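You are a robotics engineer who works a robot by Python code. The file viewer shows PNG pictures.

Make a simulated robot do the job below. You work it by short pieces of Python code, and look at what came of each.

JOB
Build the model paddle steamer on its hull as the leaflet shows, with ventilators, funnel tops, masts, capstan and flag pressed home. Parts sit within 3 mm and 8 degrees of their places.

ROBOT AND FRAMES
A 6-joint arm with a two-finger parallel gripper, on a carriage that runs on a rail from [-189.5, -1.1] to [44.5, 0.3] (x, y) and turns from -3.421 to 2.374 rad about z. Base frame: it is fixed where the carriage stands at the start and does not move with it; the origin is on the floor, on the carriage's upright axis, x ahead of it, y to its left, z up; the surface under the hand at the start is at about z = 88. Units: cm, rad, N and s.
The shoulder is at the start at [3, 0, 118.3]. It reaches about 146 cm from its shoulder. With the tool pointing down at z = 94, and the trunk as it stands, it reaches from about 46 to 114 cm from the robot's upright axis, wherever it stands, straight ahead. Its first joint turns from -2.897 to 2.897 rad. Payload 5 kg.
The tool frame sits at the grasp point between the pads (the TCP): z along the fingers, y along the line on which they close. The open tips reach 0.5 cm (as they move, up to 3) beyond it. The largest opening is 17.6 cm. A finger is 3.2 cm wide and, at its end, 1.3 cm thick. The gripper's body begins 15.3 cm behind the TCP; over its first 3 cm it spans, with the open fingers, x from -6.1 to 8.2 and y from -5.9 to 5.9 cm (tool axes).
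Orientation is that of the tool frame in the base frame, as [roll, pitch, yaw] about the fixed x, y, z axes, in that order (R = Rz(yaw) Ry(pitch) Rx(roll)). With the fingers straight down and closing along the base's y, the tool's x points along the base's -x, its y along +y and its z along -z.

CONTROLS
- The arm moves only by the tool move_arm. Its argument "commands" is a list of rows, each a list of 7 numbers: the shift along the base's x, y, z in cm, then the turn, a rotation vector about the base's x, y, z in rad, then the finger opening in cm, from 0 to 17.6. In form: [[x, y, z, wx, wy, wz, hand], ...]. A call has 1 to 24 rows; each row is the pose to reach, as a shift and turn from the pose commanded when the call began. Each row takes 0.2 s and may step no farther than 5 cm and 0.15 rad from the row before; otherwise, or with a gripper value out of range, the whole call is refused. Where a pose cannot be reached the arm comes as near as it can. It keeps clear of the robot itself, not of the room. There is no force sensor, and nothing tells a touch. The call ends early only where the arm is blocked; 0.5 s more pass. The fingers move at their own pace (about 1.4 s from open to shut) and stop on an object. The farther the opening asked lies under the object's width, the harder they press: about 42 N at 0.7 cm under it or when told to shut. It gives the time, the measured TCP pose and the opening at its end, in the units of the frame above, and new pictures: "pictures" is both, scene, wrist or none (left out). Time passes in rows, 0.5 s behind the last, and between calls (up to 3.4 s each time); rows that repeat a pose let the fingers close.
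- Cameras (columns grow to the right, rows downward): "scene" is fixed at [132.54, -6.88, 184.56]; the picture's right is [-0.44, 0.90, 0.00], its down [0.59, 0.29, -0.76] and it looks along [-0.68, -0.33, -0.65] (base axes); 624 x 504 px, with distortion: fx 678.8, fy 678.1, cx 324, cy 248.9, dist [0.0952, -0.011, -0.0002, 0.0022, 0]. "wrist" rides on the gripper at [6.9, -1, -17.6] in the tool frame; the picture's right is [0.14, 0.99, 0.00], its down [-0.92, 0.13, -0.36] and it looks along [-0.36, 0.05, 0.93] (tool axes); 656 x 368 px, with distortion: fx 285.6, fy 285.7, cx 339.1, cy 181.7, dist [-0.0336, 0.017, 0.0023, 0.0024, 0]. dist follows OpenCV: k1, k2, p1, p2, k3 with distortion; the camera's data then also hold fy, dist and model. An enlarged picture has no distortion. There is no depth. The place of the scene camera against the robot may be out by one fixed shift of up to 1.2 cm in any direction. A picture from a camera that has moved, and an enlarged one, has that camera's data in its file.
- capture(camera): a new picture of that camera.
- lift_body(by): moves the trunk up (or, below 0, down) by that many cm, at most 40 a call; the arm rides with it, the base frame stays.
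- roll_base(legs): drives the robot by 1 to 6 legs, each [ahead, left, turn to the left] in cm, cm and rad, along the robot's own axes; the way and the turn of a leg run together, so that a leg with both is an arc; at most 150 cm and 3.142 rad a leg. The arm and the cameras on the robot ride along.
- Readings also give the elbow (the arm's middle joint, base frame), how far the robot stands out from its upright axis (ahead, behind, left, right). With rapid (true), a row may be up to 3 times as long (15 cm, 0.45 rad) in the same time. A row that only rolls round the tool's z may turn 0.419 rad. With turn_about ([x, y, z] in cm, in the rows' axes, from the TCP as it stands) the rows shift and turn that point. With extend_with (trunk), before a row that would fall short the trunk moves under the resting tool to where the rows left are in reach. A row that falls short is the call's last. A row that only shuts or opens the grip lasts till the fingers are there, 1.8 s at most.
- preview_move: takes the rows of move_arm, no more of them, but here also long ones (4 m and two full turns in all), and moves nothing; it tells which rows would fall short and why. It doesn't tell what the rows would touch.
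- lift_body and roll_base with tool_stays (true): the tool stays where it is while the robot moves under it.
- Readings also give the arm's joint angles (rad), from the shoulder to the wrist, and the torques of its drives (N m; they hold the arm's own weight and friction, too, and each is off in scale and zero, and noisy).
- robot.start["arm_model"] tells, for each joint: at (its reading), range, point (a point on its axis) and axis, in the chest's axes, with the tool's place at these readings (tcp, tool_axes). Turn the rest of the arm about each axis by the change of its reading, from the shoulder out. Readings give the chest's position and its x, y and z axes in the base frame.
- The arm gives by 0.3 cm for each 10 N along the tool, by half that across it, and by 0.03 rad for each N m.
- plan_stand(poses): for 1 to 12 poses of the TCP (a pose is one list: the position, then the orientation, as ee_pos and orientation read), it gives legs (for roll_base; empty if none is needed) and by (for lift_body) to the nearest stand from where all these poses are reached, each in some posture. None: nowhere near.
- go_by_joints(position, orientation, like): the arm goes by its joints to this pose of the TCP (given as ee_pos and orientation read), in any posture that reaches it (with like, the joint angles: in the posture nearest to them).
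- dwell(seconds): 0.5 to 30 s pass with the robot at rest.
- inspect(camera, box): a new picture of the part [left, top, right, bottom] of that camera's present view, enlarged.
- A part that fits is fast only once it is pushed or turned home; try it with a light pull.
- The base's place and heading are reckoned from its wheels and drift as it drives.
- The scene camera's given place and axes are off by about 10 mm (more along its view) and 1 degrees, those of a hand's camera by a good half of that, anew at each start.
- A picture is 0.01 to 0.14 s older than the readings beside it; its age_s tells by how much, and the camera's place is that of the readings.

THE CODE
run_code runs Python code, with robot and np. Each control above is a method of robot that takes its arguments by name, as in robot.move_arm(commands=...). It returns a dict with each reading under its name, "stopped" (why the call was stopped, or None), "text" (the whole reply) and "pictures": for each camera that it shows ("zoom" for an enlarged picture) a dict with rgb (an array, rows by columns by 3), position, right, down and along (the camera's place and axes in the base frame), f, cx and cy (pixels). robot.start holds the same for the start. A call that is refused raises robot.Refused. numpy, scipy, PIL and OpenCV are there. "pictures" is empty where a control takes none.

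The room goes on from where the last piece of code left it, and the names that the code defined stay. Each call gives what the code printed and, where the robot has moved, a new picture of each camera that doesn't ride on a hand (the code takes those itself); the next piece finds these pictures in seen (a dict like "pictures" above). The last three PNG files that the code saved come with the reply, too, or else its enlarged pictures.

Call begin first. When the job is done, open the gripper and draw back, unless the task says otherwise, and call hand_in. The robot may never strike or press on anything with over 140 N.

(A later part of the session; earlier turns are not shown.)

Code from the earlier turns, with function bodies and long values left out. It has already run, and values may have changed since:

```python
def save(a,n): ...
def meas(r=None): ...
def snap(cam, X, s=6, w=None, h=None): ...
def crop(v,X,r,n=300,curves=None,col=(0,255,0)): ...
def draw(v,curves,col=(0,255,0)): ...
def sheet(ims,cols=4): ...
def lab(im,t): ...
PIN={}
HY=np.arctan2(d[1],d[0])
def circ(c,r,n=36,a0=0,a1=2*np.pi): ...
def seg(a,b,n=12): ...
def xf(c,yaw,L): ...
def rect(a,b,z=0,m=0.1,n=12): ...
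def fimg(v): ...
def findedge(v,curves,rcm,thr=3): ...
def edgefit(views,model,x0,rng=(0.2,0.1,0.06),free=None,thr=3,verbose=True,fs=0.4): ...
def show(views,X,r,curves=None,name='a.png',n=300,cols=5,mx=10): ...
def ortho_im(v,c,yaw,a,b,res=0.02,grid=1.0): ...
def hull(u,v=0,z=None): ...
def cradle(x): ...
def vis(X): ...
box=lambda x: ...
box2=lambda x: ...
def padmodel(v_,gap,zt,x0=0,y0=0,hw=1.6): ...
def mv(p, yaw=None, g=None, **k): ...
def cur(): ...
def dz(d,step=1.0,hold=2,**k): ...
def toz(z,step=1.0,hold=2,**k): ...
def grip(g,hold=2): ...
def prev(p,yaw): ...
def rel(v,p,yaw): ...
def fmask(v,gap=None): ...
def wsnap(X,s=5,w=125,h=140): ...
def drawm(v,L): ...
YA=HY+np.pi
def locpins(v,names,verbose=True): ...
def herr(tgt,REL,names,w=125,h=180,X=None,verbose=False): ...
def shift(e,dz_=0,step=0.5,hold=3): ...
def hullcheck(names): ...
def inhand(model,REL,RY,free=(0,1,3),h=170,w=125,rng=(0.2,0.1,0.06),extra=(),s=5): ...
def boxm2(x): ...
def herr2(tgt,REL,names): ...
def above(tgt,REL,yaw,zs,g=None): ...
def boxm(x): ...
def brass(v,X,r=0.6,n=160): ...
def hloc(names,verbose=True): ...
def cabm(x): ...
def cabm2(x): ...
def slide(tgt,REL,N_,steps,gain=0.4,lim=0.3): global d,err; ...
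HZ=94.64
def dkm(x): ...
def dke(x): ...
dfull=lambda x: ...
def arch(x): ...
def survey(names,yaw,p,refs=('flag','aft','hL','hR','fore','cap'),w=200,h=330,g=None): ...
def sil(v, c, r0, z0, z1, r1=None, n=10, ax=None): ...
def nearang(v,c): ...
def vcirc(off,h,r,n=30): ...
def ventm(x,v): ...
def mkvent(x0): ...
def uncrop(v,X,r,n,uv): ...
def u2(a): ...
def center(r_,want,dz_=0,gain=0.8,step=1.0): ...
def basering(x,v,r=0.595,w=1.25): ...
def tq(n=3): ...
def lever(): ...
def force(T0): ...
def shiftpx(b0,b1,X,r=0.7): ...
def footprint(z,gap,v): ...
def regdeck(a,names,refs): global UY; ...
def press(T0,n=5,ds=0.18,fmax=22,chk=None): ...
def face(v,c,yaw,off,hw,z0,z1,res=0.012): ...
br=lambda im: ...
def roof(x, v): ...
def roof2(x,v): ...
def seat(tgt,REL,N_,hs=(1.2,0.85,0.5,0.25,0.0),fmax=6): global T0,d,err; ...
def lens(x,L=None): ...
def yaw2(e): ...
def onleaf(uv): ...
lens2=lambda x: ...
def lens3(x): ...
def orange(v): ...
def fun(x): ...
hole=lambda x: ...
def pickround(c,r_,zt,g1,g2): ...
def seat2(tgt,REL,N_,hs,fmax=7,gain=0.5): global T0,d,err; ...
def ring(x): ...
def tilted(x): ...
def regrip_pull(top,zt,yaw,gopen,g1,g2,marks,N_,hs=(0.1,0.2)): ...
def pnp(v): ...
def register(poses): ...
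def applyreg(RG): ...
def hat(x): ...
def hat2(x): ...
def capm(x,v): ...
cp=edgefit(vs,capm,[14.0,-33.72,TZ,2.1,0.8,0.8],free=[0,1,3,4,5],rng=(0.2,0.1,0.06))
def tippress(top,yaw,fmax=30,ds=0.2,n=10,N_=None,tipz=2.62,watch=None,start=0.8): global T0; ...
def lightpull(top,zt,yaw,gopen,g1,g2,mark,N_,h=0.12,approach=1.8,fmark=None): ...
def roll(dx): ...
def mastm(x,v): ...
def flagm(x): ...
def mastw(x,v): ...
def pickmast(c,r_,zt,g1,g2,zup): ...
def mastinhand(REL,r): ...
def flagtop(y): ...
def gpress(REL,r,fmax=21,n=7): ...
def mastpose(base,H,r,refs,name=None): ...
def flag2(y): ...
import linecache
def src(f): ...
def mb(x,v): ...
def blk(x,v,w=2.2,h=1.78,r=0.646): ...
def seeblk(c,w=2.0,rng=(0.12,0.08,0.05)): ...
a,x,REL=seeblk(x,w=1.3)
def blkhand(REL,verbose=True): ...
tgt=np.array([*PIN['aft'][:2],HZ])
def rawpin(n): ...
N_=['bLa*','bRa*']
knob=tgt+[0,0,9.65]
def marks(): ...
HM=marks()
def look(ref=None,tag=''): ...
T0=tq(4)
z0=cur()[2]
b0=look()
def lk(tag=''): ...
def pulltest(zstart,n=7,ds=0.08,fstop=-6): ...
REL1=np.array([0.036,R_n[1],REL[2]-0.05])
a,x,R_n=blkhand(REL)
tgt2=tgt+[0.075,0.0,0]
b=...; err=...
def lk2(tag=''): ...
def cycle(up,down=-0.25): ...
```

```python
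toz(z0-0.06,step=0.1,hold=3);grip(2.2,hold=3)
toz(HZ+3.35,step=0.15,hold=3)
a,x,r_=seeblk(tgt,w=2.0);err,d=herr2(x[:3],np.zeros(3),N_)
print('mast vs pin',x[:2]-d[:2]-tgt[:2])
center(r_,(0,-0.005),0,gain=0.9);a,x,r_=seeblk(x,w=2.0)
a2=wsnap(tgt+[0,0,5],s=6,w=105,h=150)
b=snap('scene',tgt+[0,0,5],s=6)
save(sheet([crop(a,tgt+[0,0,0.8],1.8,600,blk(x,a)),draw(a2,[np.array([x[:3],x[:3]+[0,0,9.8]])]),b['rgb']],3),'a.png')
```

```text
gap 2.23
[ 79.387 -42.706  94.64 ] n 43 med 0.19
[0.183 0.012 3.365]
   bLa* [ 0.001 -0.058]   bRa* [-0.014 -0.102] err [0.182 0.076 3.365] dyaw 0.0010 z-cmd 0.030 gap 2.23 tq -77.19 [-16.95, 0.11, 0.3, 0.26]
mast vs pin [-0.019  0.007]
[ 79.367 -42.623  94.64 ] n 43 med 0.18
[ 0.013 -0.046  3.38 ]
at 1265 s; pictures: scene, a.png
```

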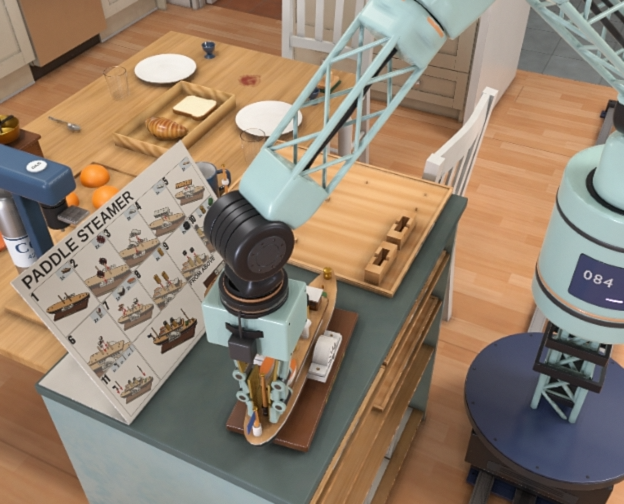

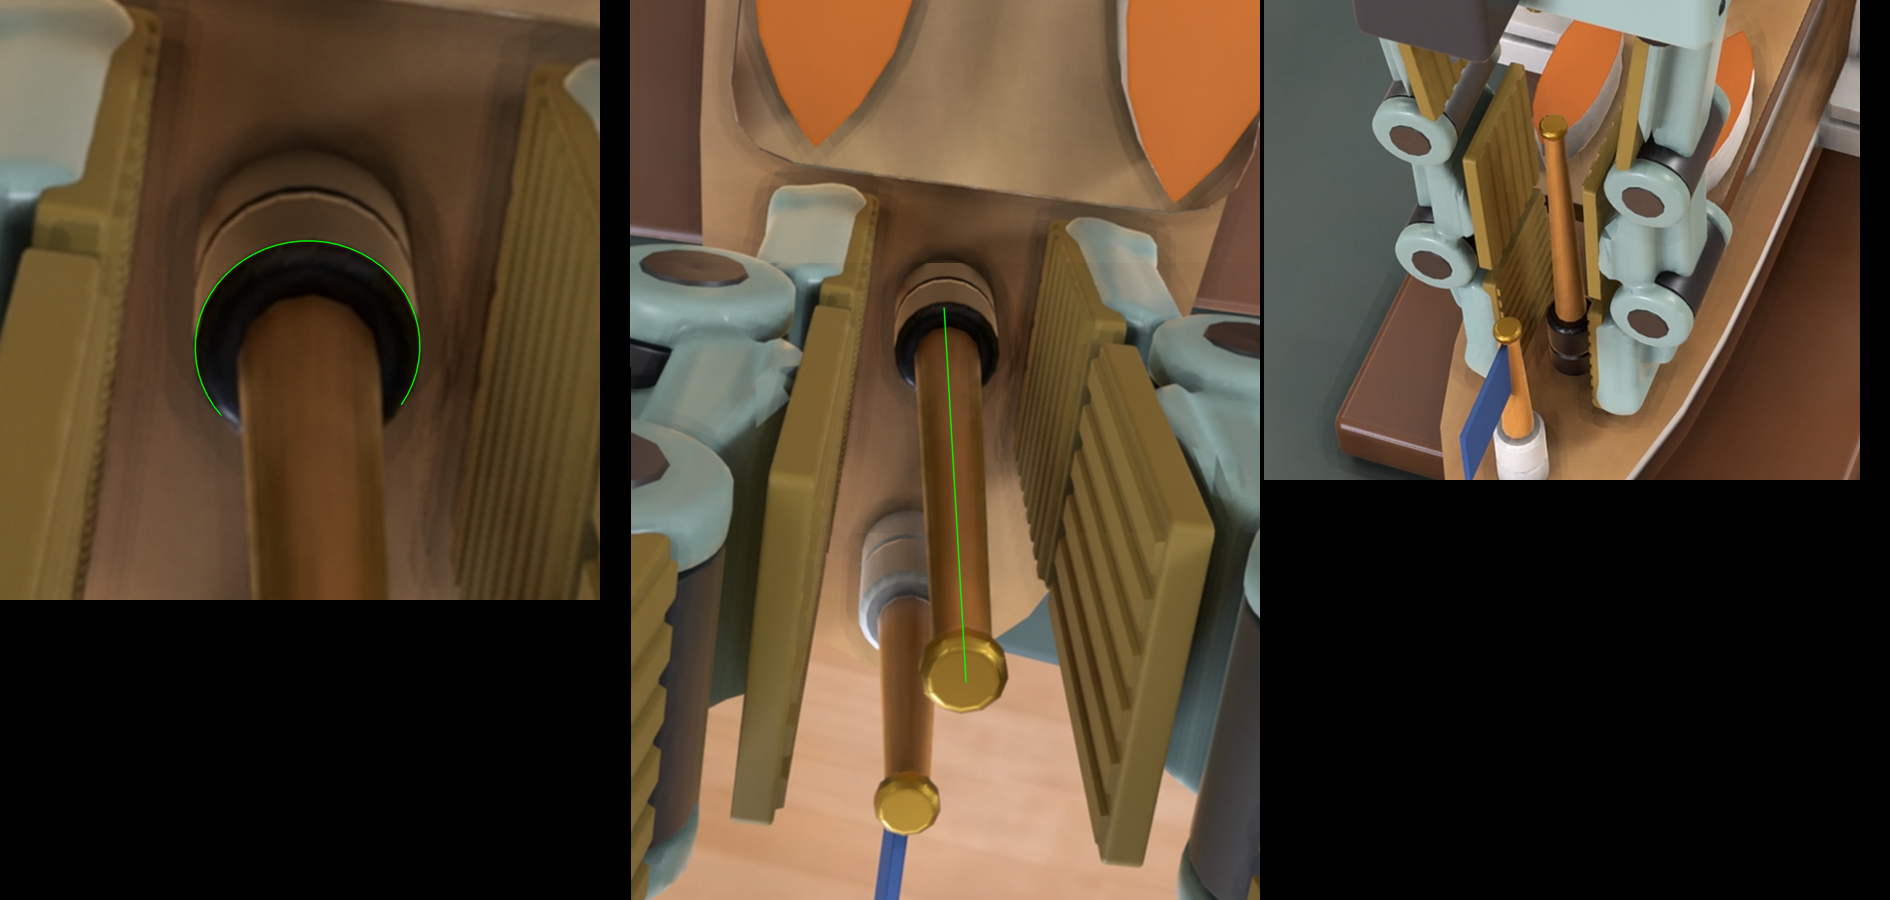

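```python
def lk3(tag=''):
    T_=tq(4);F_=(T_[1]-T0[1])/lever();b=snap('scene',(knob+HM)/2,s=6)
    k=shiftpx(b0,b,knob,KR)[0];h=shiftpx(b0,b,HM,1.0)[0];lag=cur()[2]-z0-h[1]/0.72
    print(tag,'cmd %.2f F %5.1f'%(cur()[2]-z0,F_),'part',k,'hand',h,'lag %.2f'%lag,np.round(T_[[0,2,3,4,5]]-T0[[0,2,3,4,5]],2))
    return F_,k,h,lag,b
def pushpull(fpush=9,Lmax=0.17,zmin=-0.7):
    global T0
    T0=tq(5);lags=[]
    F_,k,h,lag,b=lk3('top ');lags.append(lag)
    while F_<fpush and cur()[2]-z0>zmin:
        dz(-0.07 if F_<2 else -0.12,step=0.1,hold=3);F_,k,h,lag,b=lk3('down')
        if k[1]>0.05: lags.append(lag)
    L0=np.mean(lags);print('free lag %.2f'%L0,np.round(lags,2))
    zn=cur()[2]+(L0-lag)
    toz(zn,step=0.1,hold=3);F_,k0,h0,lag,b=lk3('neut')
    ok=True
    for L in (0.08,0.14,Lmax):
        toz(zn+L,step=0.1,hold=3);F_,k,h,lag,b=lk3('pull')
        if k[1]-k0[1]>0.04: ok=False;break
    print('HELD' if ok else 'LOOSE')
    toz(zn,step=0.1,hold=3);lk3('neut')
    return ok,zn
KR=0.6
center(r_,(0,-0.005),0,gain=0.6);a,x,r_=seeblk(x,w=2.0)
grip(1.7);grip(0.5,hold=3)
a,x,REL=seeblk(x,w=1.3)
z0=cur()[2];HM=marks();b0=snap('scene',(knob+HM)/2,s=6)
e0,_=herr2(tgt,REL,N_)
toz(z0+1.3,step=0.3,hold=3);herr2(tgt,REL,N_)
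toz(z0+0.5,step=0.2,hold=3);e,_=herr2(tgt,REL,N_);shift((e-e0)*0.6,-0.22,step=0.15);herr2(tgt,REL,N_)
ok,zn=pushpull(Lmax=0.19)
```

```text
[ 79.372 -42.61   94.64 ] n 43 med 0.17
[-0.006 -0.003  3.38 ]
gap 1.69
gap 1.25
[ 79.362 -42.599  94.64 ] n 23 med 0.1
[-0.031 -0.006  3.385]
   bLa* [-0.077  0.023]   bRa* [-0.094 -0.013] err [0.035 0.03  0.   ] dyaw 0.0010 z-cmd 0.070 gap 1.25 tq -77.58 [-16.99, -0.19, 0.77, 0.16]
   bLa* [0.053 0.033]   bRa* [ 0.043 -0.033] err [-0.024 -0.015  1.185] dyaw 0.0010 z-cmd -0.160 gap 1.25 tq -77.77 [-16.35, 0.22, 0.54, 0.35]
   bLa* [-0.003  0.026]   bRa* [-0.016 -0.014] err [-0.026 -0.011  0.545] dyaw 0.0010 z-cmd 0.160 gap 1.25 tq -76.37 [-16.69, 0.06, 0.67, 0.26]
   bLa* [0.056 0.041]   bRa* [ 0.044 -0.002] err [-0.018 -0.003  0.295] dyaw 0.0010 z-cmd 0.100 gap 1.25 tq -76.99 [-16.91, -0.08, 0.77, 0.35]
top  cmd 0.28 F   0.4 part [-0.025  0.254] hand [-0.016  0.243] lag -0.06 [ 0.75 -0.19 -0.05 -0.03 -0.03]
down cmd 0.21 F  -0.5 part [-0.021  0.188] hand [-0.012  0.181] lag -0.04 [ 0.88 -0.64  0.13  0.   -0.1 ]
down cmd 0.14 F  -0.5 part [-0.02   0.045] hand [-0.013  0.038] lag 0.09 [ 0.49 -0.18 -0.26  0.1  -0.21]
down cmd 0.07 F   0.1 part [-0.02   0.045] hand [-0.014  0.037] lag 0.02 [-0.2  -0.32  0.08 -0.03 -0.15]
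down cmd 0.00 F  -0.3 part [-0.008 -0.015] hand [-0.    -0.011] lag 0.02 [ 0.94  0.02 -0.44  0.05  0.03]
down cmd -0.07 F   2.0 part [-0.01  -0.022] hand [-0.001 -0.017] lag -0.05 [ 0.29 -0.32  1.07 -0.03 -0.03]
down cmd -0.14 F   2.3 part [-0.013 -0.026] hand [-0.008 -0.019] lag -0.11 [ 0.03 -0.92  1.82 -0.04 -0.06]
down cmd -0.26 F   7.4 part [-0.014 -0.039] hand [-0.015 -0.03 ] lag -0.22 [ 1.35  0.19  3.02  0.11 -0.33]
down cmd -0.38 F   9.6 part [-0.008 -0.018] hand [-0.013 -0.017] lag -0.36 [ 2.18  1.04  4.54 -0.63  0.21]
free lag -0.05 [-0.06 -0.04]
neut cmd -0.07 F   3.6 part [-0.012 -0.04 ] hand [-0.016 -0.041] lag -0.02 [ 0.07 -0.66  1.27  0.18 -0.04]
pull cmd 0.01 F   1.2 part [-0.014 -0.018] hand [-0.017 -0.033] lag 0.05 [ 1.83 -0.07  1.39 -0.43  0.76]
pull cmd 0.07 F   1.0 part [-0.01  -0.008] hand [-0.019 -0.038] lag 0.12 [ 2.53 -0.15  1.14 -0.54  0.67]
pull cmd 0.12 F  -0.7 part [-0.01  0.  ] hand [-0.019 -0.04 ] lag 0.17 [ 2.49  0.32  1.16 -0.56  0.83]
HELD
neut cmd -0.07 F   2.6 part [-0.013 -0.015] hand [-0.021 -0.052] lag -0.00 [ 0.9  -0.6   2.11 -0.09 -0.05]
at 1309 s; pictures: scene, 2789_zoom.png, 2794_zoom.png, 2799_zoom.png
```

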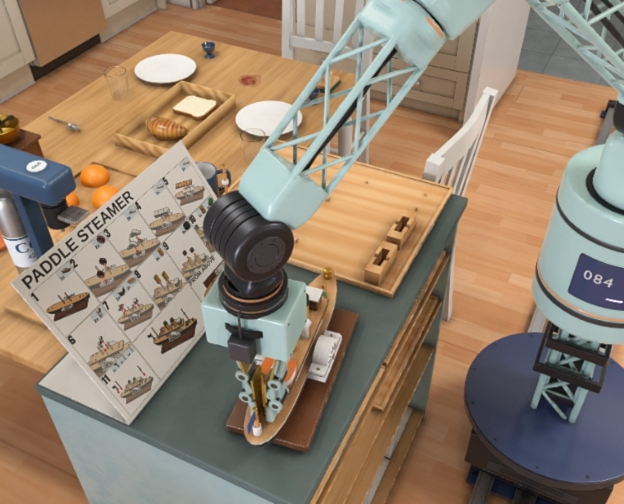

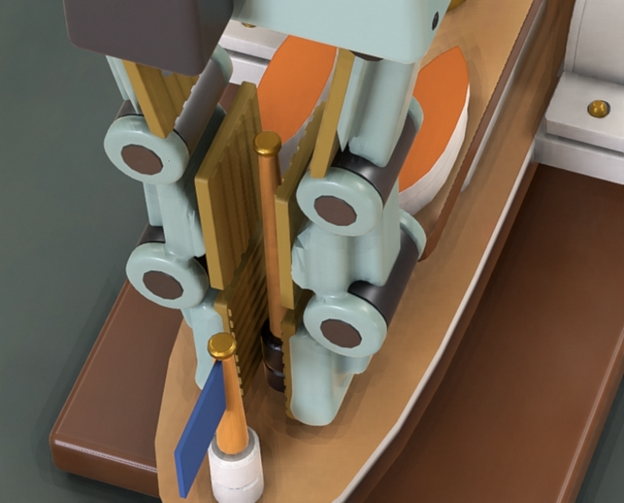

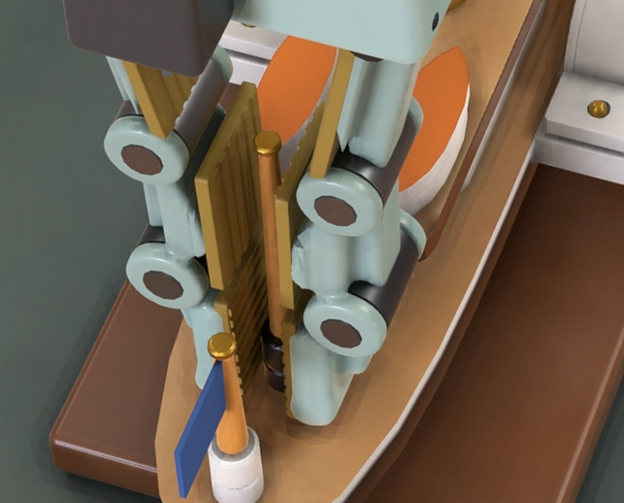

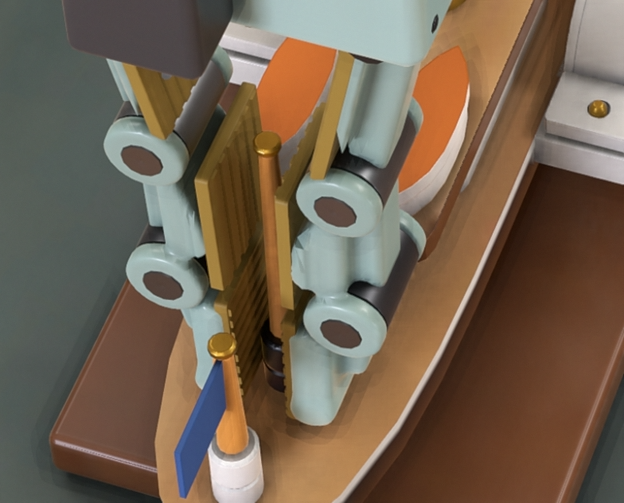

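```python
for zz in (0.12,0.17,0.22):
    toz(z0+zz,step=0.1,hold=3);F_,k,h,lag,b=lk3('pull')
    if k[1]>0.05: break
toz(z0-0.03,step=0.1,hold=3);F_,k,h,lag,b=lk3('neut');save(b['rgb'],'b.png')
```

```text
pull cmd 0.12 F  -0.7 part [-0.007  0.017] hand [-0.016 -0.03 ] lag 0.16 [ 1.86 -0.17 -0.75 -0.55  0.59]
pull cmd 0.17 F  -1.6 part [-0.002  0.031] hand [-0.008 -0.014] lag 0.19 [ 2.42  0.14  0.46 -0.42  0.36]
pull cmd 0.22 F   0.1 part [-0.028  0.186] hand [-0.03   0.133] lag 0.04 [ 0.29 -0.09 -0.24  0.19 -0.08]
neut cmd -0.03 F  -0.6 part [-0.014  0.045] hand [-0.017 -0.001] lag -0.03 [ 0.29 -0.39 -0.61  0.1  -0.16]
at 1319 s; pictures: scene, b.png
```

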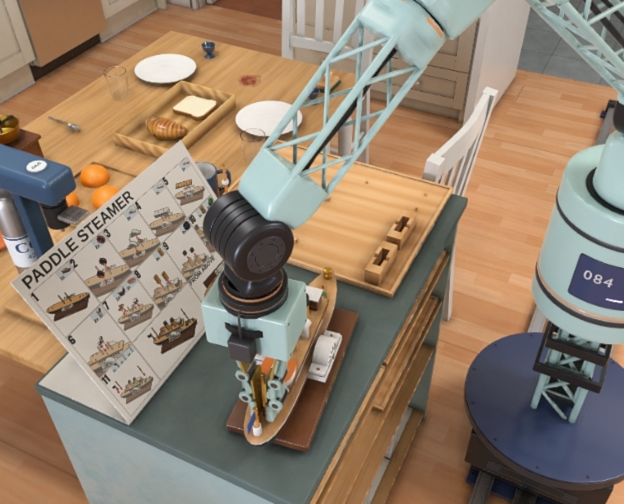

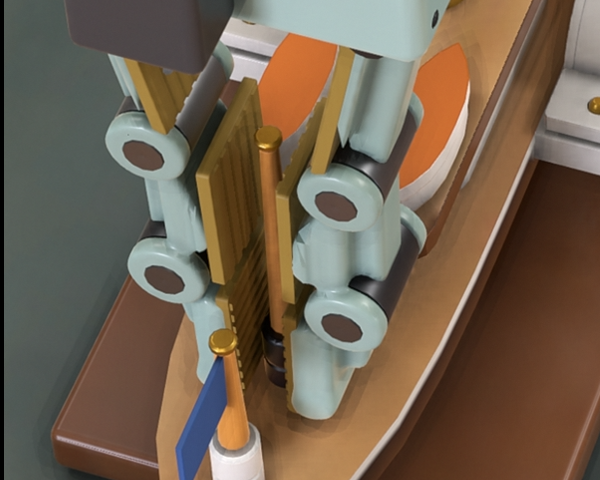

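```python
toz(z0+1.3,step=0.3,hold=3);toz(z0+0.28,step=0.2,hold=3);T0=tq(5)
lk3('top ')
for zz in (0.14,0.0,-0.15,-0.3,-0.5,-0.7,-0.85):
    toz(z0+zz,step=0.1,hold=3);F_,k,h,lag,b=lk3('down')
    if F_>19 or h[1]<-0.2: break
toz(z0-0.3,step=0.15,hold=3);lk3('ease')
for zz in (-0.08,0.0,0.07,0.13,0.19,0.25,0.31,0.37,0.43):
    toz(z0+zz,step=0.1,hold=3);F_,k,h,lag,b=lk3('pull')
    if k[1]>0.11 or F_<-7: break
save(b['rgb'],'b.png')
```

```text
top  cmd 0.28 F  -0.0 part [-0.032  0.228] hand [-0.03   0.175] lag 0.04 [-0.42  0.09 -0.98  0.03  0.05]
down cmd 0.14 F  -0.9 part [-0.022  0.149] hand [-0.021  0.1  ] lag 0.00 [ 0.25 -0.94  0.01  0.    0.2 ]
down cmd 0.00 F  -0.2 part [-0.01   0.023] hand [-0.01  -0.018] lag 0.02 [ 0.82  0.09 -0.31 -0.18  0.2 ]
down cmd -0.15 F   5.4 part [-0.009  0.017] hand [-0.009 -0.021] lag -0.12 [ 0.41  0.06  1.61  0.   -0.08]
down cmd -0.30 F   6.5 part [-0.012  0.004] hand [-0.012 -0.029] lag -0.26 [ 0.3  -0.46  2.27 -0.11 -0.21]
down cmd -0.50 F  11.4 part [-0.015 -0.004] hand [-0.015 -0.033] lag -0.45 [ 0.57  0.49  3.63 -0.12 -0.32]
down cmd -0.70 F  16.0 part [-0.017 -0.014] hand [-0.018 -0.04 ] lag -0.64 [ 0.04 -0.38  4.99 -0.02 -0.52]
down cmd -0.85 F  20.3 part [-0.019 -0.018] hand [-0.019 -0.044] lag -0.79 [ 0.35 -0.34  5.74 -0.07 -0.82]
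ease cmd -0.30 F   6.7 part [-0.017  0.008] hand [-0.015 -0.024] lag -0.27 [ 2.06 -0.44  2.6  -0.51  0.3 ]
pull cmd -0.08 F   2.8 part [-0.013  0.013] hand [-0.014 -0.021] lag -0.05 [ 1.25 -0.07  2.07 -0.63  0.76]
pull cmd 0.00 F   0.9 part [-0.018 -0.004] hand [-0.017 -0.032] lag 0.04 [ 0.54 -0.37 -0.08 -0.1   0.38]
pull cmd 0.07 F  -0.5 part [-0.017 -0.004] hand [-0.016 -0.031] lag 0.11 [ 0.82 -1.01  0.12  0.06  0.14]
pull cmd 0.13 F  -2.3 part [-0.019 -0.006] hand [-0.017 -0.031] lag 0.17 [ 0.67  0.01 -2.01  0.18  0.18]
pull cmd 0.19 F  -0.3 part [-0.036  0.119] hand [-0.027  0.086] lag 0.07 [ 0.18 -0.17 -0.64  0.06  0.16]
at 1360 s; pictures: scene, b.png
```

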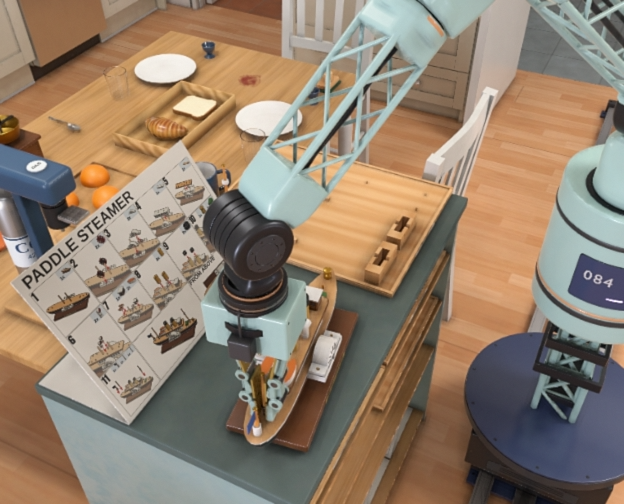

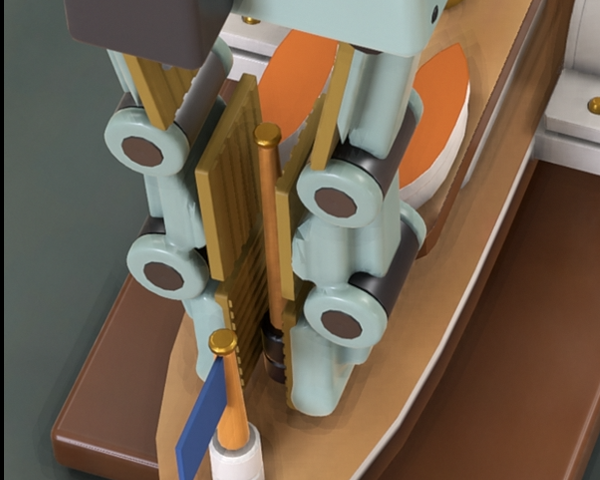

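```python
toz(z0+1.3,step=0.3,hold=3);toz(z0+0.28,step=0.2,hold=3);T0=tq(5)
lk3('top ')
for zz in (0.14,0.0,-0.15,-0.3,-0.5,-0.65):
    toz(z0+zz,step=0.1,hold=3);F_,k,h,lag,b=lk3('down')
toz(z0-0.3,step=0.15,hold=3);lk3('ease')
held=True
for zz in (-0.08,0.0,0.07,0.13):
    toz(z0+zz,step=0.1,hold=3);F_,k,h,lag,b=lk3('pull')
    if k[1]>0.07: held=False;break
print(held)
if held:
    F_,k,h,lag,b=lk3('pull')
    toz(z0+0.02,step=0.1,hold=3);lk3('neut')
save(b['rgb'],'b.png')
```

```text
top  cmd 0.28 F  -0.3 part [-0.033  0.236] hand [-0.022  0.201] lag 0.00 [-0.58 -0.76  0.35 -0.03  0.08]
down cmd 0.14 F   0.2 part [-0.027  0.169] hand [-0.018  0.138] lag -0.05 [ 0.    0.28  0.11  0.08 -0.09]
down cmd 0.00 F   0.7 part [-0.015  0.012] hand [-0.015 -0.018] lag 0.02 [ 0.04  0.83  1.15 -0.41  0.32]
down cmd -0.15 F   4.9 part [-0.019 -0.005] hand [-0.019 -0.03 ] lag -0.11 [-0.46 -0.07  1.85 -0.16 -0.16]
down cmd -0.30 F   7.7 part [-0.014  0.023] hand [-0.015 -0.011] lag -0.28 [ 1.68 -0.05  2.79 -0.52  0.21]
down cmd -0.50 F  11.9 part [-0.015  0.003] hand [-0.017 -0.024] lag -0.47 [ 0.13 -0.13  3.89 -0.09 -0.34]
down cmd -0.65 F  15.9 part [-0.016  0.01 ] hand [-0.017 -0.019] lag -0.62 [ 0.25  0.5   5.01 -0.35 -0.46]
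ease cmd -0.30 F   7.1 part [-0.016  0.008] hand [-0.016 -0.018] lag -0.28 [ 0.46  0.74  2.28 -0.05 -0.18]
pull cmd -0.08 F   2.5 part [-0.017  0.008] hand [-0.016 -0.018] lag -0.06 [-0.33  0.33  1.1  -0.   -0.01]
pull cmd 0.00 F  -0.6 part [-0.018  0.005] hand [-0.015 -0.019] lag 0.03 [-0.98  0.01 -0.5  -0.01 -0.17]
pull cmd 0.07 F  -3.7 part [-0.024 -0.006] hand [-0.02  -0.025] lag 0.10 [-0.69  0.45 -1.87 -0.03 -0.23]
pull cmd 0.13 F  -3.1 part [-0.024 -0.005] hand [-0.019 -0.024] lag 0.16 [-0.15  0.05 -1.31  0.1  -0.15]
True
pull cmd 0.13 F  -3.6 part [-0.022 -0.002] hand [-0.019 -0.022] lag 0.16 [ 0.66  0.47 -1.13  0.14 -0.19]
neut cmd 0.02 F  -0.8 part [-0.022 -0.005] hand [-0.02  -0.026] lag 0.06 [-0.1  -0.17  0.56  0.18 -0.3 ]
at 1400 s; pictures: scene, b.png
```

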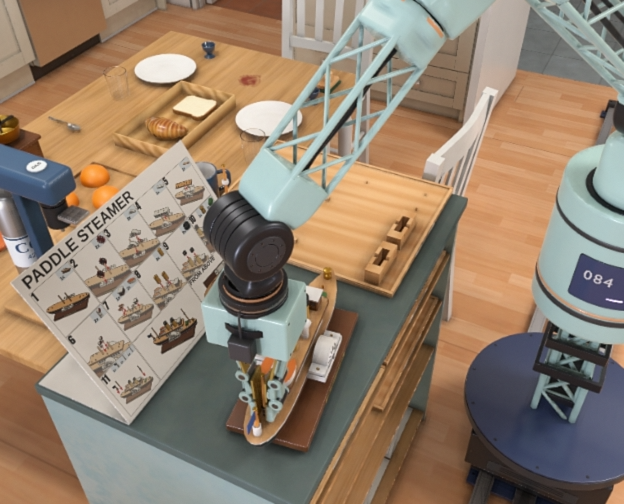

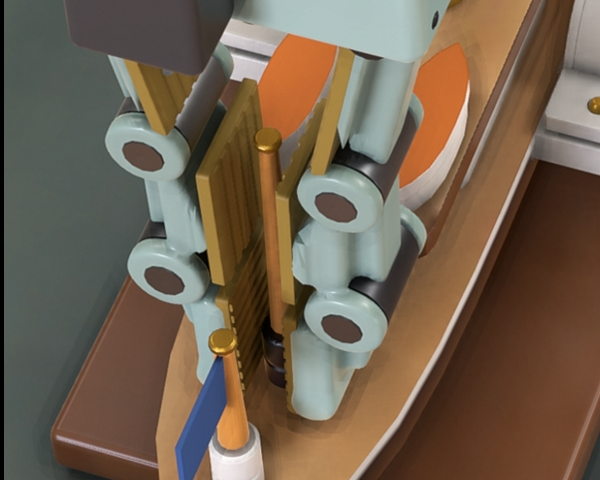

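```python
toz(z0-0.06,step=0.1,hold=3);lk3('rel ')
grip(2.2,hold=3)
b=snap('scene',(knob+HM)/2,s=6);print(shiftpx(b0,b,knob,0.5))
a,x,r_=seeblk(tgt,w=2.0)
toz(z0+3,step=0.7);toz(110,step=1.5,hold=3)
b=snap('scene',(knob+HM)/2,s=6);print(shiftpx(b0,b,knob,0.4))
a,b,x,m=mastpose(tgt,9.8,0.635,N_)
save(sheet([draw(a,m(x,a)),draw(b,m(x,b))],2),'a.png')
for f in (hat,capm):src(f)
```

```text
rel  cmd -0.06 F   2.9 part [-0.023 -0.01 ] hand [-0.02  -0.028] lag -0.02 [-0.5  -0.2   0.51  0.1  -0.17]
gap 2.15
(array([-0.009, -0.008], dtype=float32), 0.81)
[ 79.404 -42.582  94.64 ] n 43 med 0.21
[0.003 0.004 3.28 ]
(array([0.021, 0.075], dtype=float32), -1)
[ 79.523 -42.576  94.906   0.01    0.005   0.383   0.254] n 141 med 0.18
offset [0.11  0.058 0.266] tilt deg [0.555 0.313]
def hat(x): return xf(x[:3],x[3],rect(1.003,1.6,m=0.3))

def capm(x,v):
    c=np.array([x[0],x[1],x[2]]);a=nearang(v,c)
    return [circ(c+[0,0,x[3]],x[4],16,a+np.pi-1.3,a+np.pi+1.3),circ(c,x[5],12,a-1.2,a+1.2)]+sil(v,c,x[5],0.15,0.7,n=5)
at 1407 s; pictures: scene, a.png
```

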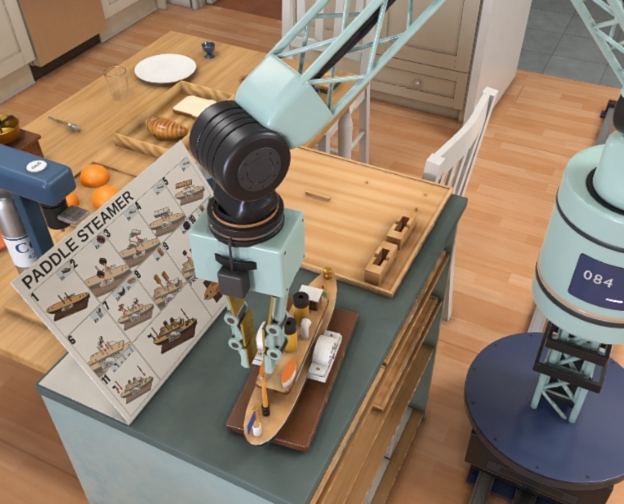

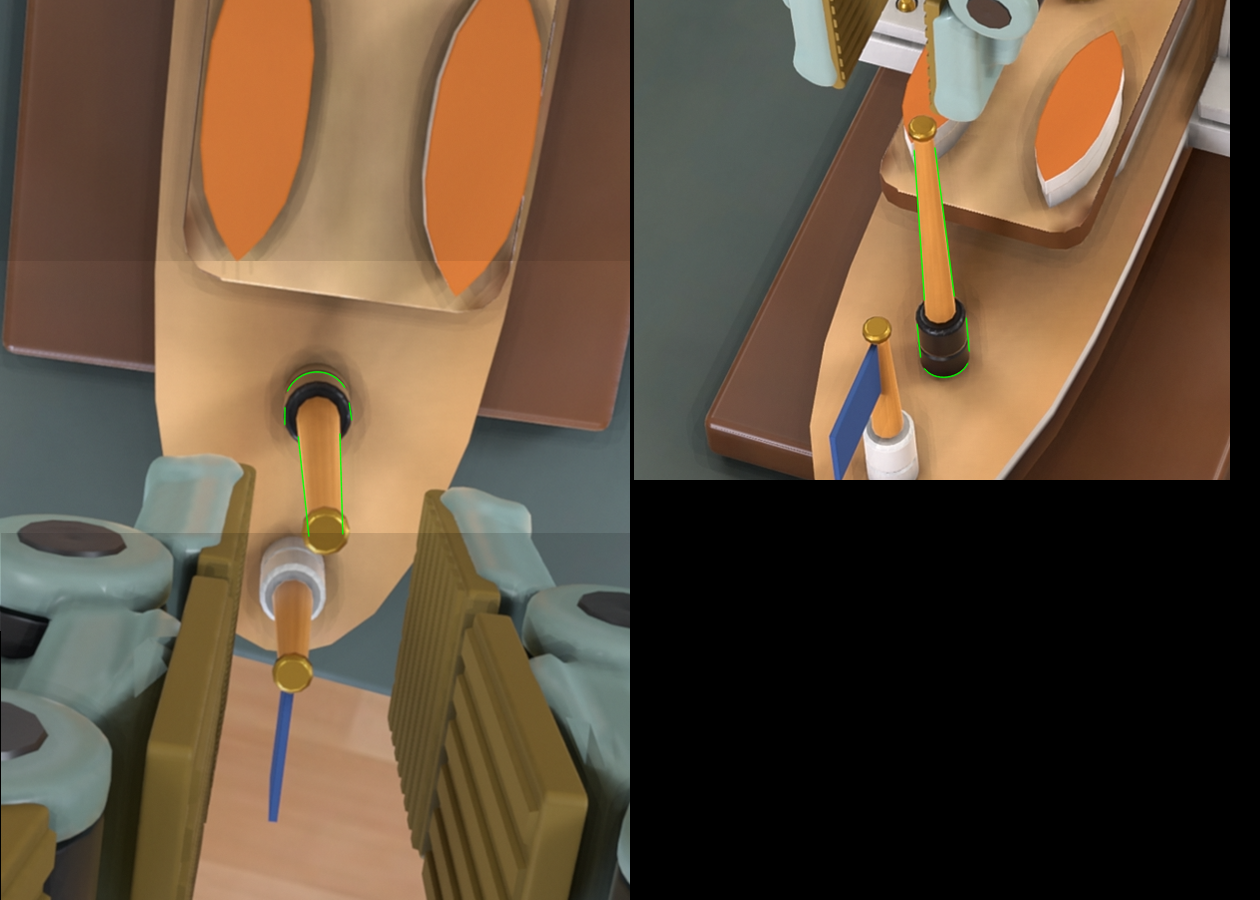

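```python
ks=[k for k in linecache.cache if not k.startswith('/') and 'frozen' not in k]
toz(114,step=2.5)
tgt=np.array([*PIN['cap'][:2],HZ]);print(cp)
mv([55,-46.5,114],YA,2.4);mv([tgt[0],tgt[1],114],HY,2.4)
toz(HZ+3.15+2.5,step=2.0,hold=3)
e,_=herr2(tgt,np.array([0,0,3.15]),['fore']);shift(e*0.8,-1.3,step=0.6)
e,_=herr2(tgt,np.array([0,0,3.15]),['fore']);shift(e*0.7,-1.2,step=0.6)
e,_=herr2(tgt,np.array([0,0,3.15]),['fore'])
a=wsnap(tgt+[0,0,1],s=6,w=105,h=58);b=snap('scene',tgt+[0,0,2.5],s=6)
save(sheet([crop(a,tgt+[0,0,1],2,600,[circ(tgt+_+[0,0,cp[3]],cp[4],40,0,2*np.pi)]),b['rgb']],2),'a.png')
```

```text
[ 14.128 -33.616  88.08    2.002   0.786   0.777]
   fore [ 0.047 -0.028] err [ 0.008 -0.     2.475] dyaw 0.0034 z-cmd -0.050 gap 2.36 tq -57.8 [-11.48, 0.1, 0.37, 0.39]
   fore [-0.    -0.022] err [ 0.046 -0.01   1.23 ] dyaw 0.0034 z-cmd 0.060 gap 2.36 tq -58.9 [-13.04, 0.33, 0.65, 0.43]
   fore [ 0.01 -0.02] err [-0.04  -0.068 -0.025] dyaw 0.0034 z-cmd -0.050 gap 2.36 tq -61.3 [-11.82, 0.05, 0.58, 0.37]
at 1420 s; pictures: scene, a.png
```

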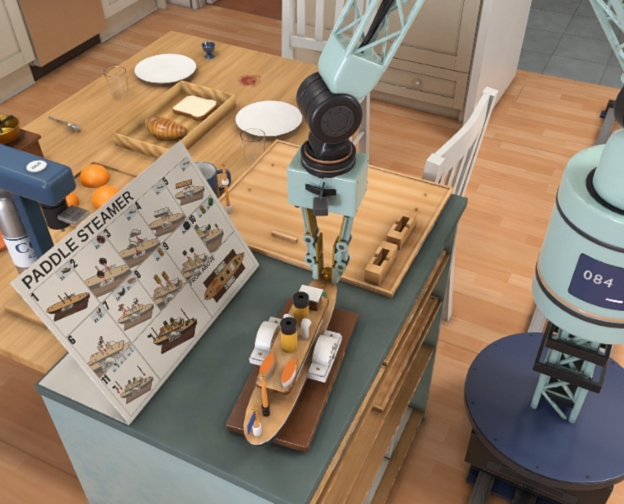

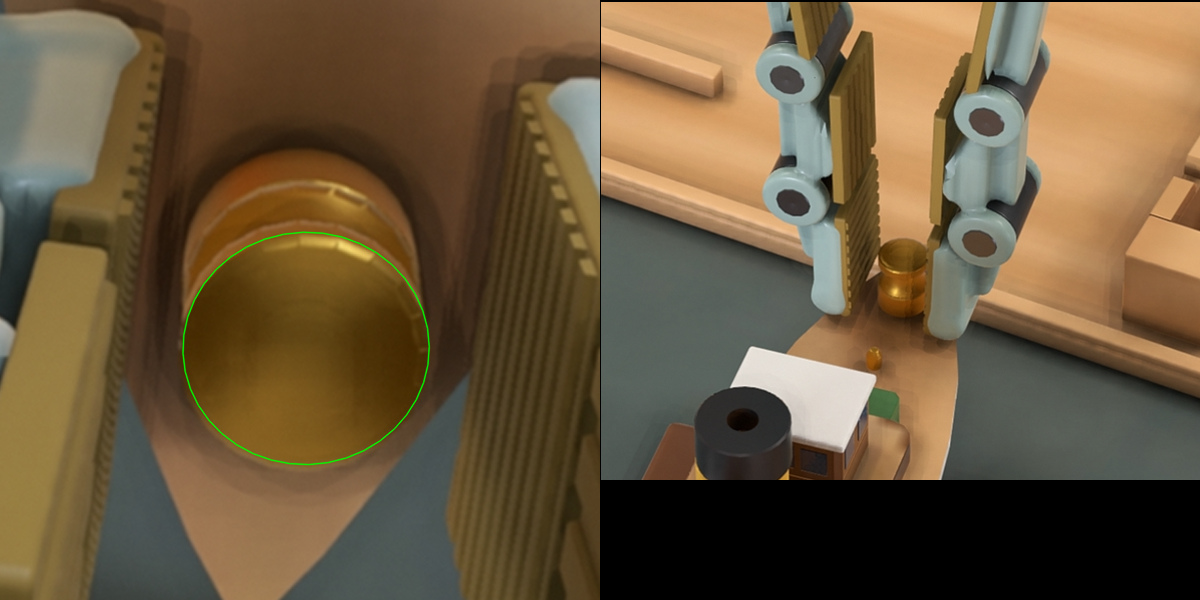

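```python
def captop(x,v): return [circ(np.array(x[:3])+[0,0,2.0],0.80,40,0,2*np.pi)]
def seecap(c):
    a=wsnap(np.array(c[:3])+[0,0,1],s=6,w=105,h=58)
    x=edgefit([a],lambda x,v:basering(x,v,0.777,1.1),list(c[:3]),free=[0,1],rng=(0.12,0.05));r_=rel(a,x[:3],0)[0];print(r_)
    return a,x,r_
a,x,r_=seecap(tgt)
center(r_,(r_[0],-0.005),0,gain=0.9);a,x,r_=seecap(tgt)
if abs(r_[1]+0.005)>0.03:
    center(r_,(r_[0],-0.005),0,gain=0.9);a,x,r_=seecap(tgt)
T0=tq(8)
grip(1.9);grip(1.2,hold=3)
a,x,REL=seecap(tgt)
knob=tgt+[0,0,1.3];KR=0.6;tp,tR=meas();HM=tp+tR@np.array([1.9,-2.0,-1.3])
z0=cur()[2];b0=snap('scene',(knob+HM)/2,s=6)
save(sheet([crop(b0,knob,KR,400),crop(b0,HM,1.0,400),b0['rgb']],3),'m.png')
lk3('grip')
for zz in (0.05,0.10,0.15):
    toz(z0+zz,step=0.1,hold=3);F_,k,h,lag,b=lk3('pull')
    if k[1]>0.04: break
```

```text
[ 47.94 -47.36  94.64] n 27 med 0.07
[ 0.027 -0.071  3.125]
[ 47.868 -47.364  94.64 ] n 27 med 0.24
[-0.029  0.05   3.085]
[ 47.87  -47.388  94.64 ] n 27 med 0.25
[-0.03   0.05   3.085]
gap 1.89
gap 1.55
[ 47.864 -47.355  94.64 ] n 21 med 0.14
[-0.033 -0.005  3.085]
grip cmd 0.00 F  -0.1 part [ 0. -0.] hand [-0. -0.] lag 0.00 [-0.32  0.68  0.88 -0.04 -0.11]
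pull cmd 0.05 F  -3.4 part [-0.001 -0.   ] hand [-0.002  0.001] lag 0.05 [ 0.25  0.15 -1.02  0.04 -0.2 ]
pull cmd 0.10 F   0.5 part [-0.005  0.058] hand [-0.004  0.056] lag 0.02 [-0.09  0.75  0.76  0.09 -0.16]
at 1436 s; pictures: scene, m.png
```

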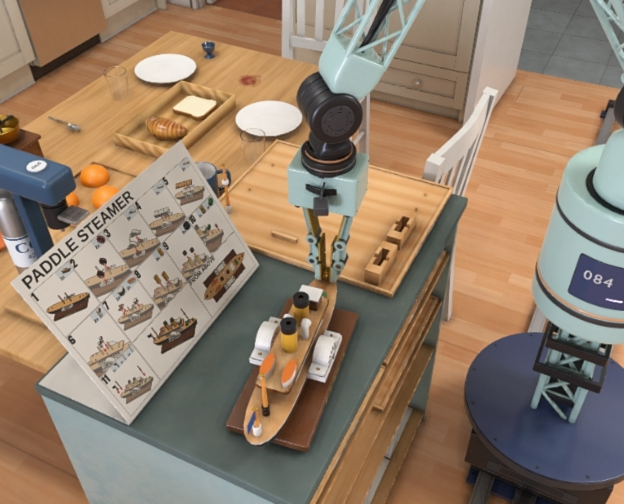

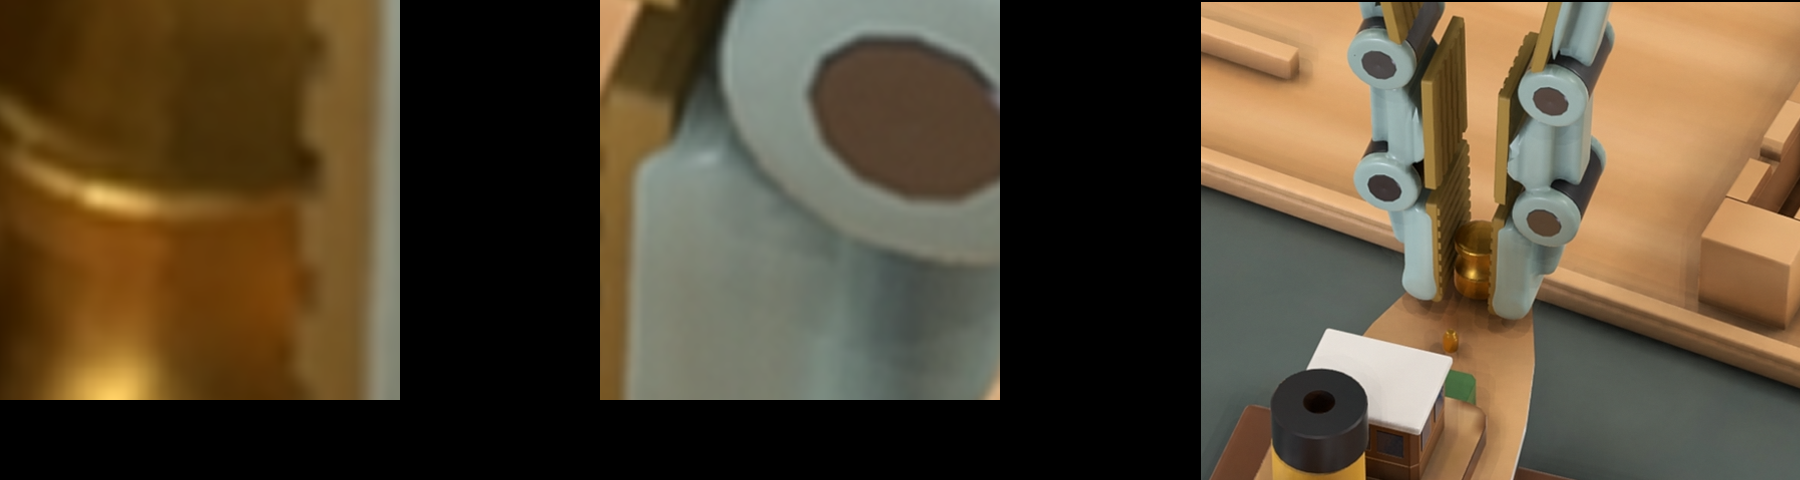

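```python
def trial(up,downs,pulls):
    global T0
    print('--- from',up)
    toz(z0+up,step=0.3,hold=3);toz(z0+0.2,step=0.2,hold=3);T0=tq(8)
    lk3('top ')
    for zz in downs:
        toz(z0+zz,step=0.1,hold=3);F_,k,h,lag,b=lk3('down')
    for zz in pulls:
        toz(z0+zz,step=0.1,hold=3);F_,k,h,lag,b=lk3('pull')
        if k[1]>0.035: print('came up');return False
    print('held');return True
P=(-0.1,-0.04,0.0,0.05,0.10,0.15,0.2,0.25)
trial(0.2,(0.1,0.0,-0.12,-0.3),P)
trial(1.3,(0.1,0.0,-0.12,-0.3),P)
trial(0.2,(0.1,0.0,-0.12,-0.3),P)
save(b['rgb'],'b.png')
```

```text
--- from 0.2
top  cmd 0.20 F  -0.4 part [-0.005  0.123] hand [-0.005  0.122] lag 0.03 [ 0.43  0.34 -0.44 -0.05 -0.03]
down cmd 0.10 F   0.3 part [-0.006  0.124] hand [-0.005  0.123] lag -0.07 [ 0.06  0.19 -0.4  -0.01  0.07]
down cmd 0.00 F  -0.1 part [-0.011  0.045] hand [-0.011  0.043] lag -0.06 [-0.05  0.16 -0.46  0.06 -0.23]
down cmd -0.12 F   2.4 part [-0.017 -0.01 ] hand [-0.017 -0.011] lag -0.10 [-0.01 -0.16  0.74  0.02  0.03]
down cmd -0.30 F   8.9 part [-0.023  0.   ] hand [-0.023  0.001] lag -0.30 [ 0.04 -0.11  1.94 -0.18 -0.21]
pull cmd -0.10 F   3.8 part [-0.023 -0.001] hand [-0.023 -0.002] lag -0.10 [-0.43  0.5   0.68 -0.03 -0.09]
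pull cmd -0.04 F   0.9 part [-0.024 -0.001] hand [-0.024 -0.002] lag -0.04 [-0.12  0.15 -0.45  0.07 -0.07]
pull cmd 0.00 F  -0.5 part [-0.024  0.   ] hand [-0.024 -0.002] lag 0.00 [-0.05  0.03 -0.4  -0.02 -0.09]
pull cmd 0.05 F  -0.1 part [-0.024  0.068] hand [-0.024  0.065] lag -0.04 [-0.43  0.23 -0.21 -0.06 -0.19]
came up
--- from 1.3
top  cmd 0.20 F   0.1 part [-0.022  0.248] hand [-0.021  0.241] lag -0.13 [-0.69  0.32 -0.4   0.03  0.07]
down cmd 0.10 F  -0.3 part [-0.032  0.149] hand [-0.031  0.145] lag -0.10 [-0.56  0.43  0.42 -0.04  0.02]
down cmd 0.00 F  -2.8 part [-0.005  0.003] hand [-0.008  0.005] lag -0.01 [ 0.71  0.36 -0.89 -0.32 -0.23]
down cmd -0.12 F   2.8 part [-0.002 -0.   ] hand [-0.003 -0.   ] lag -0.12 [-0.39 -0.23  0.74  0.06 -0.28]
down cmd -0.30 F   4.0 part [-0.002 -0.001] hand [-0.002 -0.001] lag -0.30 [-0.77  0.06  0.42  0.09 -0.32]
pull cmd -0.10 F   2.8 part [-0.002 -0.001] hand [-0.002 -0.001] lag -0.10 [-0.02 -0.05  0.68  0.05 -0.03]
pull cmd -0.04 F   0.5 part [-0.005  0.003] hand [-0.003  0.011] lag -0.06 [ 1.41  0.36  0.79 -0.62  0.38]
pull cmd 0.00 F   1.5 part [-0.005  0.004] hand [-0.003  0.011] lag -0.02 [ 1.72  0.2   0.4  -0.6   0.34]
pull cmd 0.05 F  -2.1 part [-0.005  0.002] hand [-0.005  0.004] lag 0.04 [-0.46  0.36 -0.79 -0.05 -0.09]
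pull cmd 0.10 F  -3.2 part [-0.004  0.001] hand [-0.004  0.002] lag 0.10 [-0.78 -0.37 -0.97 -0.02 -0.12]
pull cmd 0.15 F  -0.1 part [-0.005  0.141] hand [-0.005  0.139] lag -0.04 [-0.68  0.22  0.06  0.01  0.1 ]
came up
--- from 0.2
top  cmd 0.20 F  -0.6 part [-0.005  0.141] hand [-0.004  0.138] lag 0.01 [-0.26  0.17  0.08 -0.03 -0.02]
down cmd 0.10 F  -0.0 part [-0.004  0.142] hand [-0.005  0.139] lag -0.09 [ 0.41  1.32 -0.27  0.02  0.03]
down cmd 0.00 F  -1.0 part [-0.006  0.061] hand [-0.006  0.058] lag -0.08 [-0.03 -0.53 -0.3   0.01  0.03]
down cmd -0.12 F   2.0 part [-0.007  0.026] hand [-0.006  0.022] lag -0.15 [-0.44  0.41  0.68 -0.01  0.07]
down cmd -0.30 F   7.1 part [-0.008  0.025] hand [-0.007  0.022] lag -0.33 [ 0.36  0.21  1.27  0.02 -0.18]
pull cmd -0.10 F   0.4 part [-0.01   0.027] hand [-0.008  0.023] lag -0.13 [-0.32  0.33  0.03  0.05 -0.  ]
pull cmd -0.04 F   0.6 part [-0.01   0.027] hand [-0.008  0.023] lag -0.07 [-0.08  0.06  0.85  0.14 -0.01]
pull cmd 0.00 F  -0.3 part [-0.009  0.094] hand [-0.008  0.088] lag -0.12 [ 0.3   0.48  0.46  0.02 -0.02]
came up
at 1521 s; pictures: scene, b.png
```

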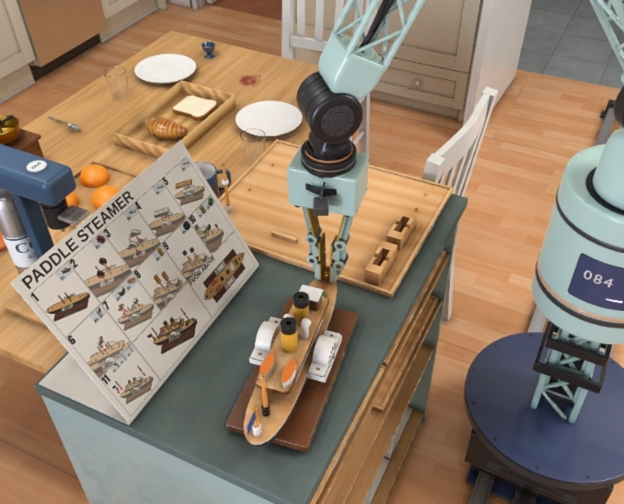

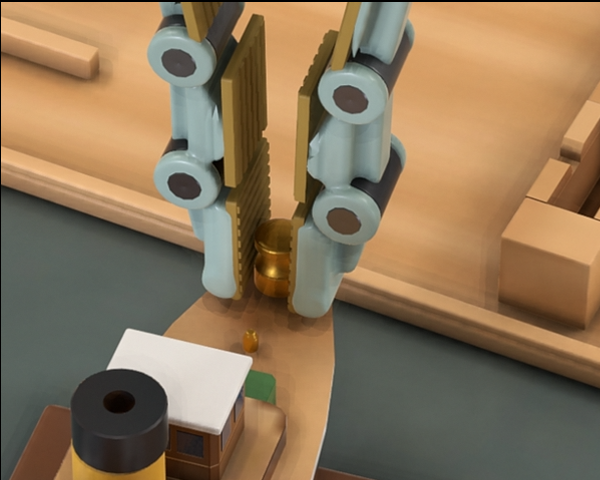

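```python
held=trial(1.3,(0.1,0.0,-0.12,-0.3,-0.5),(-0.25,-0.1,-0.04,0.0,0.05))
if held:
    lk3('pull')
    toz(z0-0.06,step=0.1,hold=3);F_,k,h,lag,b=lk3('neut')
save(b['rgb'],'b.png')
```

```text
--- from 1.3
top  cmd 0.20 F  -0.8 part [-0.034  0.221] hand [-0.033  0.216] lag -0.10 [-0.52  0.93 -0.09 -0.03  0.01]
down cmd 0.10 F   0.4 part [-0.038  0.141] hand [-0.036  0.135] lag -0.09 [ 0.32 -0.16  0.42 -0.08 -0.17]
down cmd 0.00 F  -2.4 part [-0.017  0.006] hand [-0.018  0.009] lag -0.01 [ 0.99  0.47 -0.72 -0.19 -0.23]
down cmd -0.12 F   3.5 part [-0.016  0.006] hand [-0.016  0.009] lag -0.13 [ 1.65  1.21  0.8  -0.35 -0.08]
down cmd -0.30 F   8.1 part [-0.017  0.005] hand [-0.015  0.006] lag -0.31 [ 0.69  0.98  1.19 -0.31 -0.34]
down cmd -0.50 F  10.3 part [-0.017  0.004] hand [-0.014  0.004] lag -0.51 [ 0.48  0.03  1.97  0.03 -0.44]
pull cmd -0.25 F   6.3 part [-0.018  0.005] hand [-0.016  0.001] lag -0.25 [ 0.36  0.81  0.78 -0.04 -0.21]
pull cmd -0.10 F   2.2 part [-0.018  0.005] hand [-0.016 -0.001] lag -0.10 [-0.09  0.61  0.03 -0.12 -0.05]
pull cmd -0.04 F   1.1 part [-0.018  0.005] hand [-0.016 -0.001] lag -0.04 [ 0.05  0.43 -0.58 -0.02 -0.09]
pull cmd 0.00 F  -2.0 part [-0.018  0.005] hand [-0.018 -0.001] lag 0.00 [-0.1   1.77 -0.74 -0.09 -0.08]
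pull cmd 0.05 F  -2.1 part [-0.018  0.006] hand [-0.018 -0.001] lag 0.05 [ 0.47  0.66 -0.99 -0.07 -0.17]
held
pull cmd 0.05 F  -3.2 part [-0.018  0.006] hand [-0.017 -0.001] lag 0.05 [ 0.15  0.75 -1.39 -0.08 -0.18]
neut cmd -0.06 F  -0.4 part [-0.018  0.006] hand [-0.017 -0.001] lag -0.06 [ 1.02  0.7   0.15 -0.02 -0.05]
at 1560 s; pictures: scene, b.png
```

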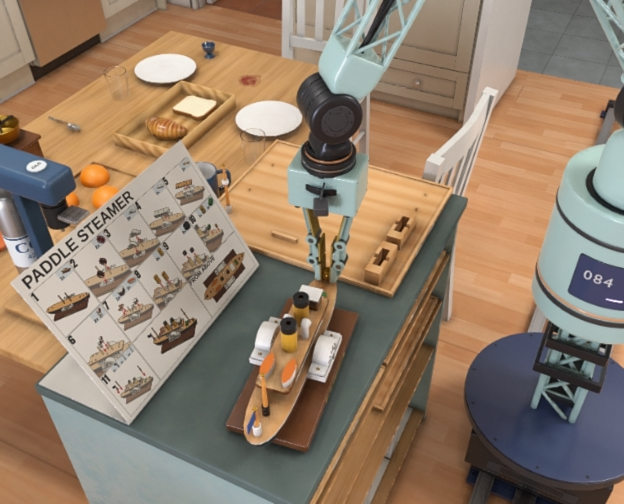

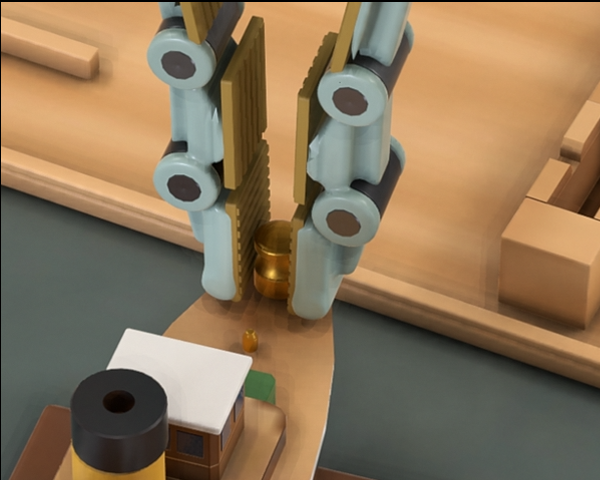

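```python
toz(z0-0.12,step=0.1,hold=3);grip(2.4,hold=3)
a,x,r_=seecap(tgt)
toz(z0+3,step=0.7);toz(114,step=2.5)
b=snap('scene',tgt,s=6);imc=crop(b,tgt+[0,0,1],2.5,500,capm([*tgt,*cp[3:]],b))
mv([55,-46.5,114],YA,2.2)
tgt=np.array([*PIN['flag'][:2],HZ])
mv([tgt[0],tgt[1],114],YA,2.2);toz(108.5,step=2,hold=3)
e,d=herr2(tgt,np.array([0,0,3.3]),['bLa*','bRa*'])
a=wsnap(tgt+[0,0,1],s=6,w=105,h=58)
x=edgefit([a],mastw,[*(tgt+d),0.635],free=[0,1],rng=(0.15,0.1,0.05));r_=rel(a,x[:3],0)[0];print(r_,x[:3]-d-tgt)
b=snap('scene',tgt+[0,0,7],s=5)
save(sheet([imc,drawm(a,mastw(x,a)),b['rgb']],3),'a.png')
```

```text
gap 2.41
[ 47.898 -47.336  94.64 ] n 27 med 0.24
[-0.049 -0.009  3.035]
Traceback (most recent call last):
  File "code143", line 8, in <module>
    e,d=herr2(tgt,np.array([0,0,3.3]),['bLa*','bRa*'])
        ~~~~~^^^^^^^^^^^^^^^^^^^^^^^^^^^^^^^^^^^^^^^^^
  File "code35", line 14, in herr2
    a,d=hloc(names)
        ~~~~^^^^^^^
  File "code40", line 13, in hloc
    a=fmask(snap('wrist',X,6));d=atz(a,brass(a,X),X[2])[0]-X
                                       ~~~~~^^^^^
  File "code40", line 5, in brass
    h=cv2.convexHull(max(cs,key=cv2.contourArea));mo=cv2.moments(h);c=np.array([mo['m10'],mo['m01']])/mo['m00']
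                     ~~~^^^^^^^^^^^^^^^^^^^^^^^^
ValueError: max() iterable argument is empty
at 1574 s; pictures: scene, 3275_zoom.png, 3278_zoom.png, 3283_zoom.png
```

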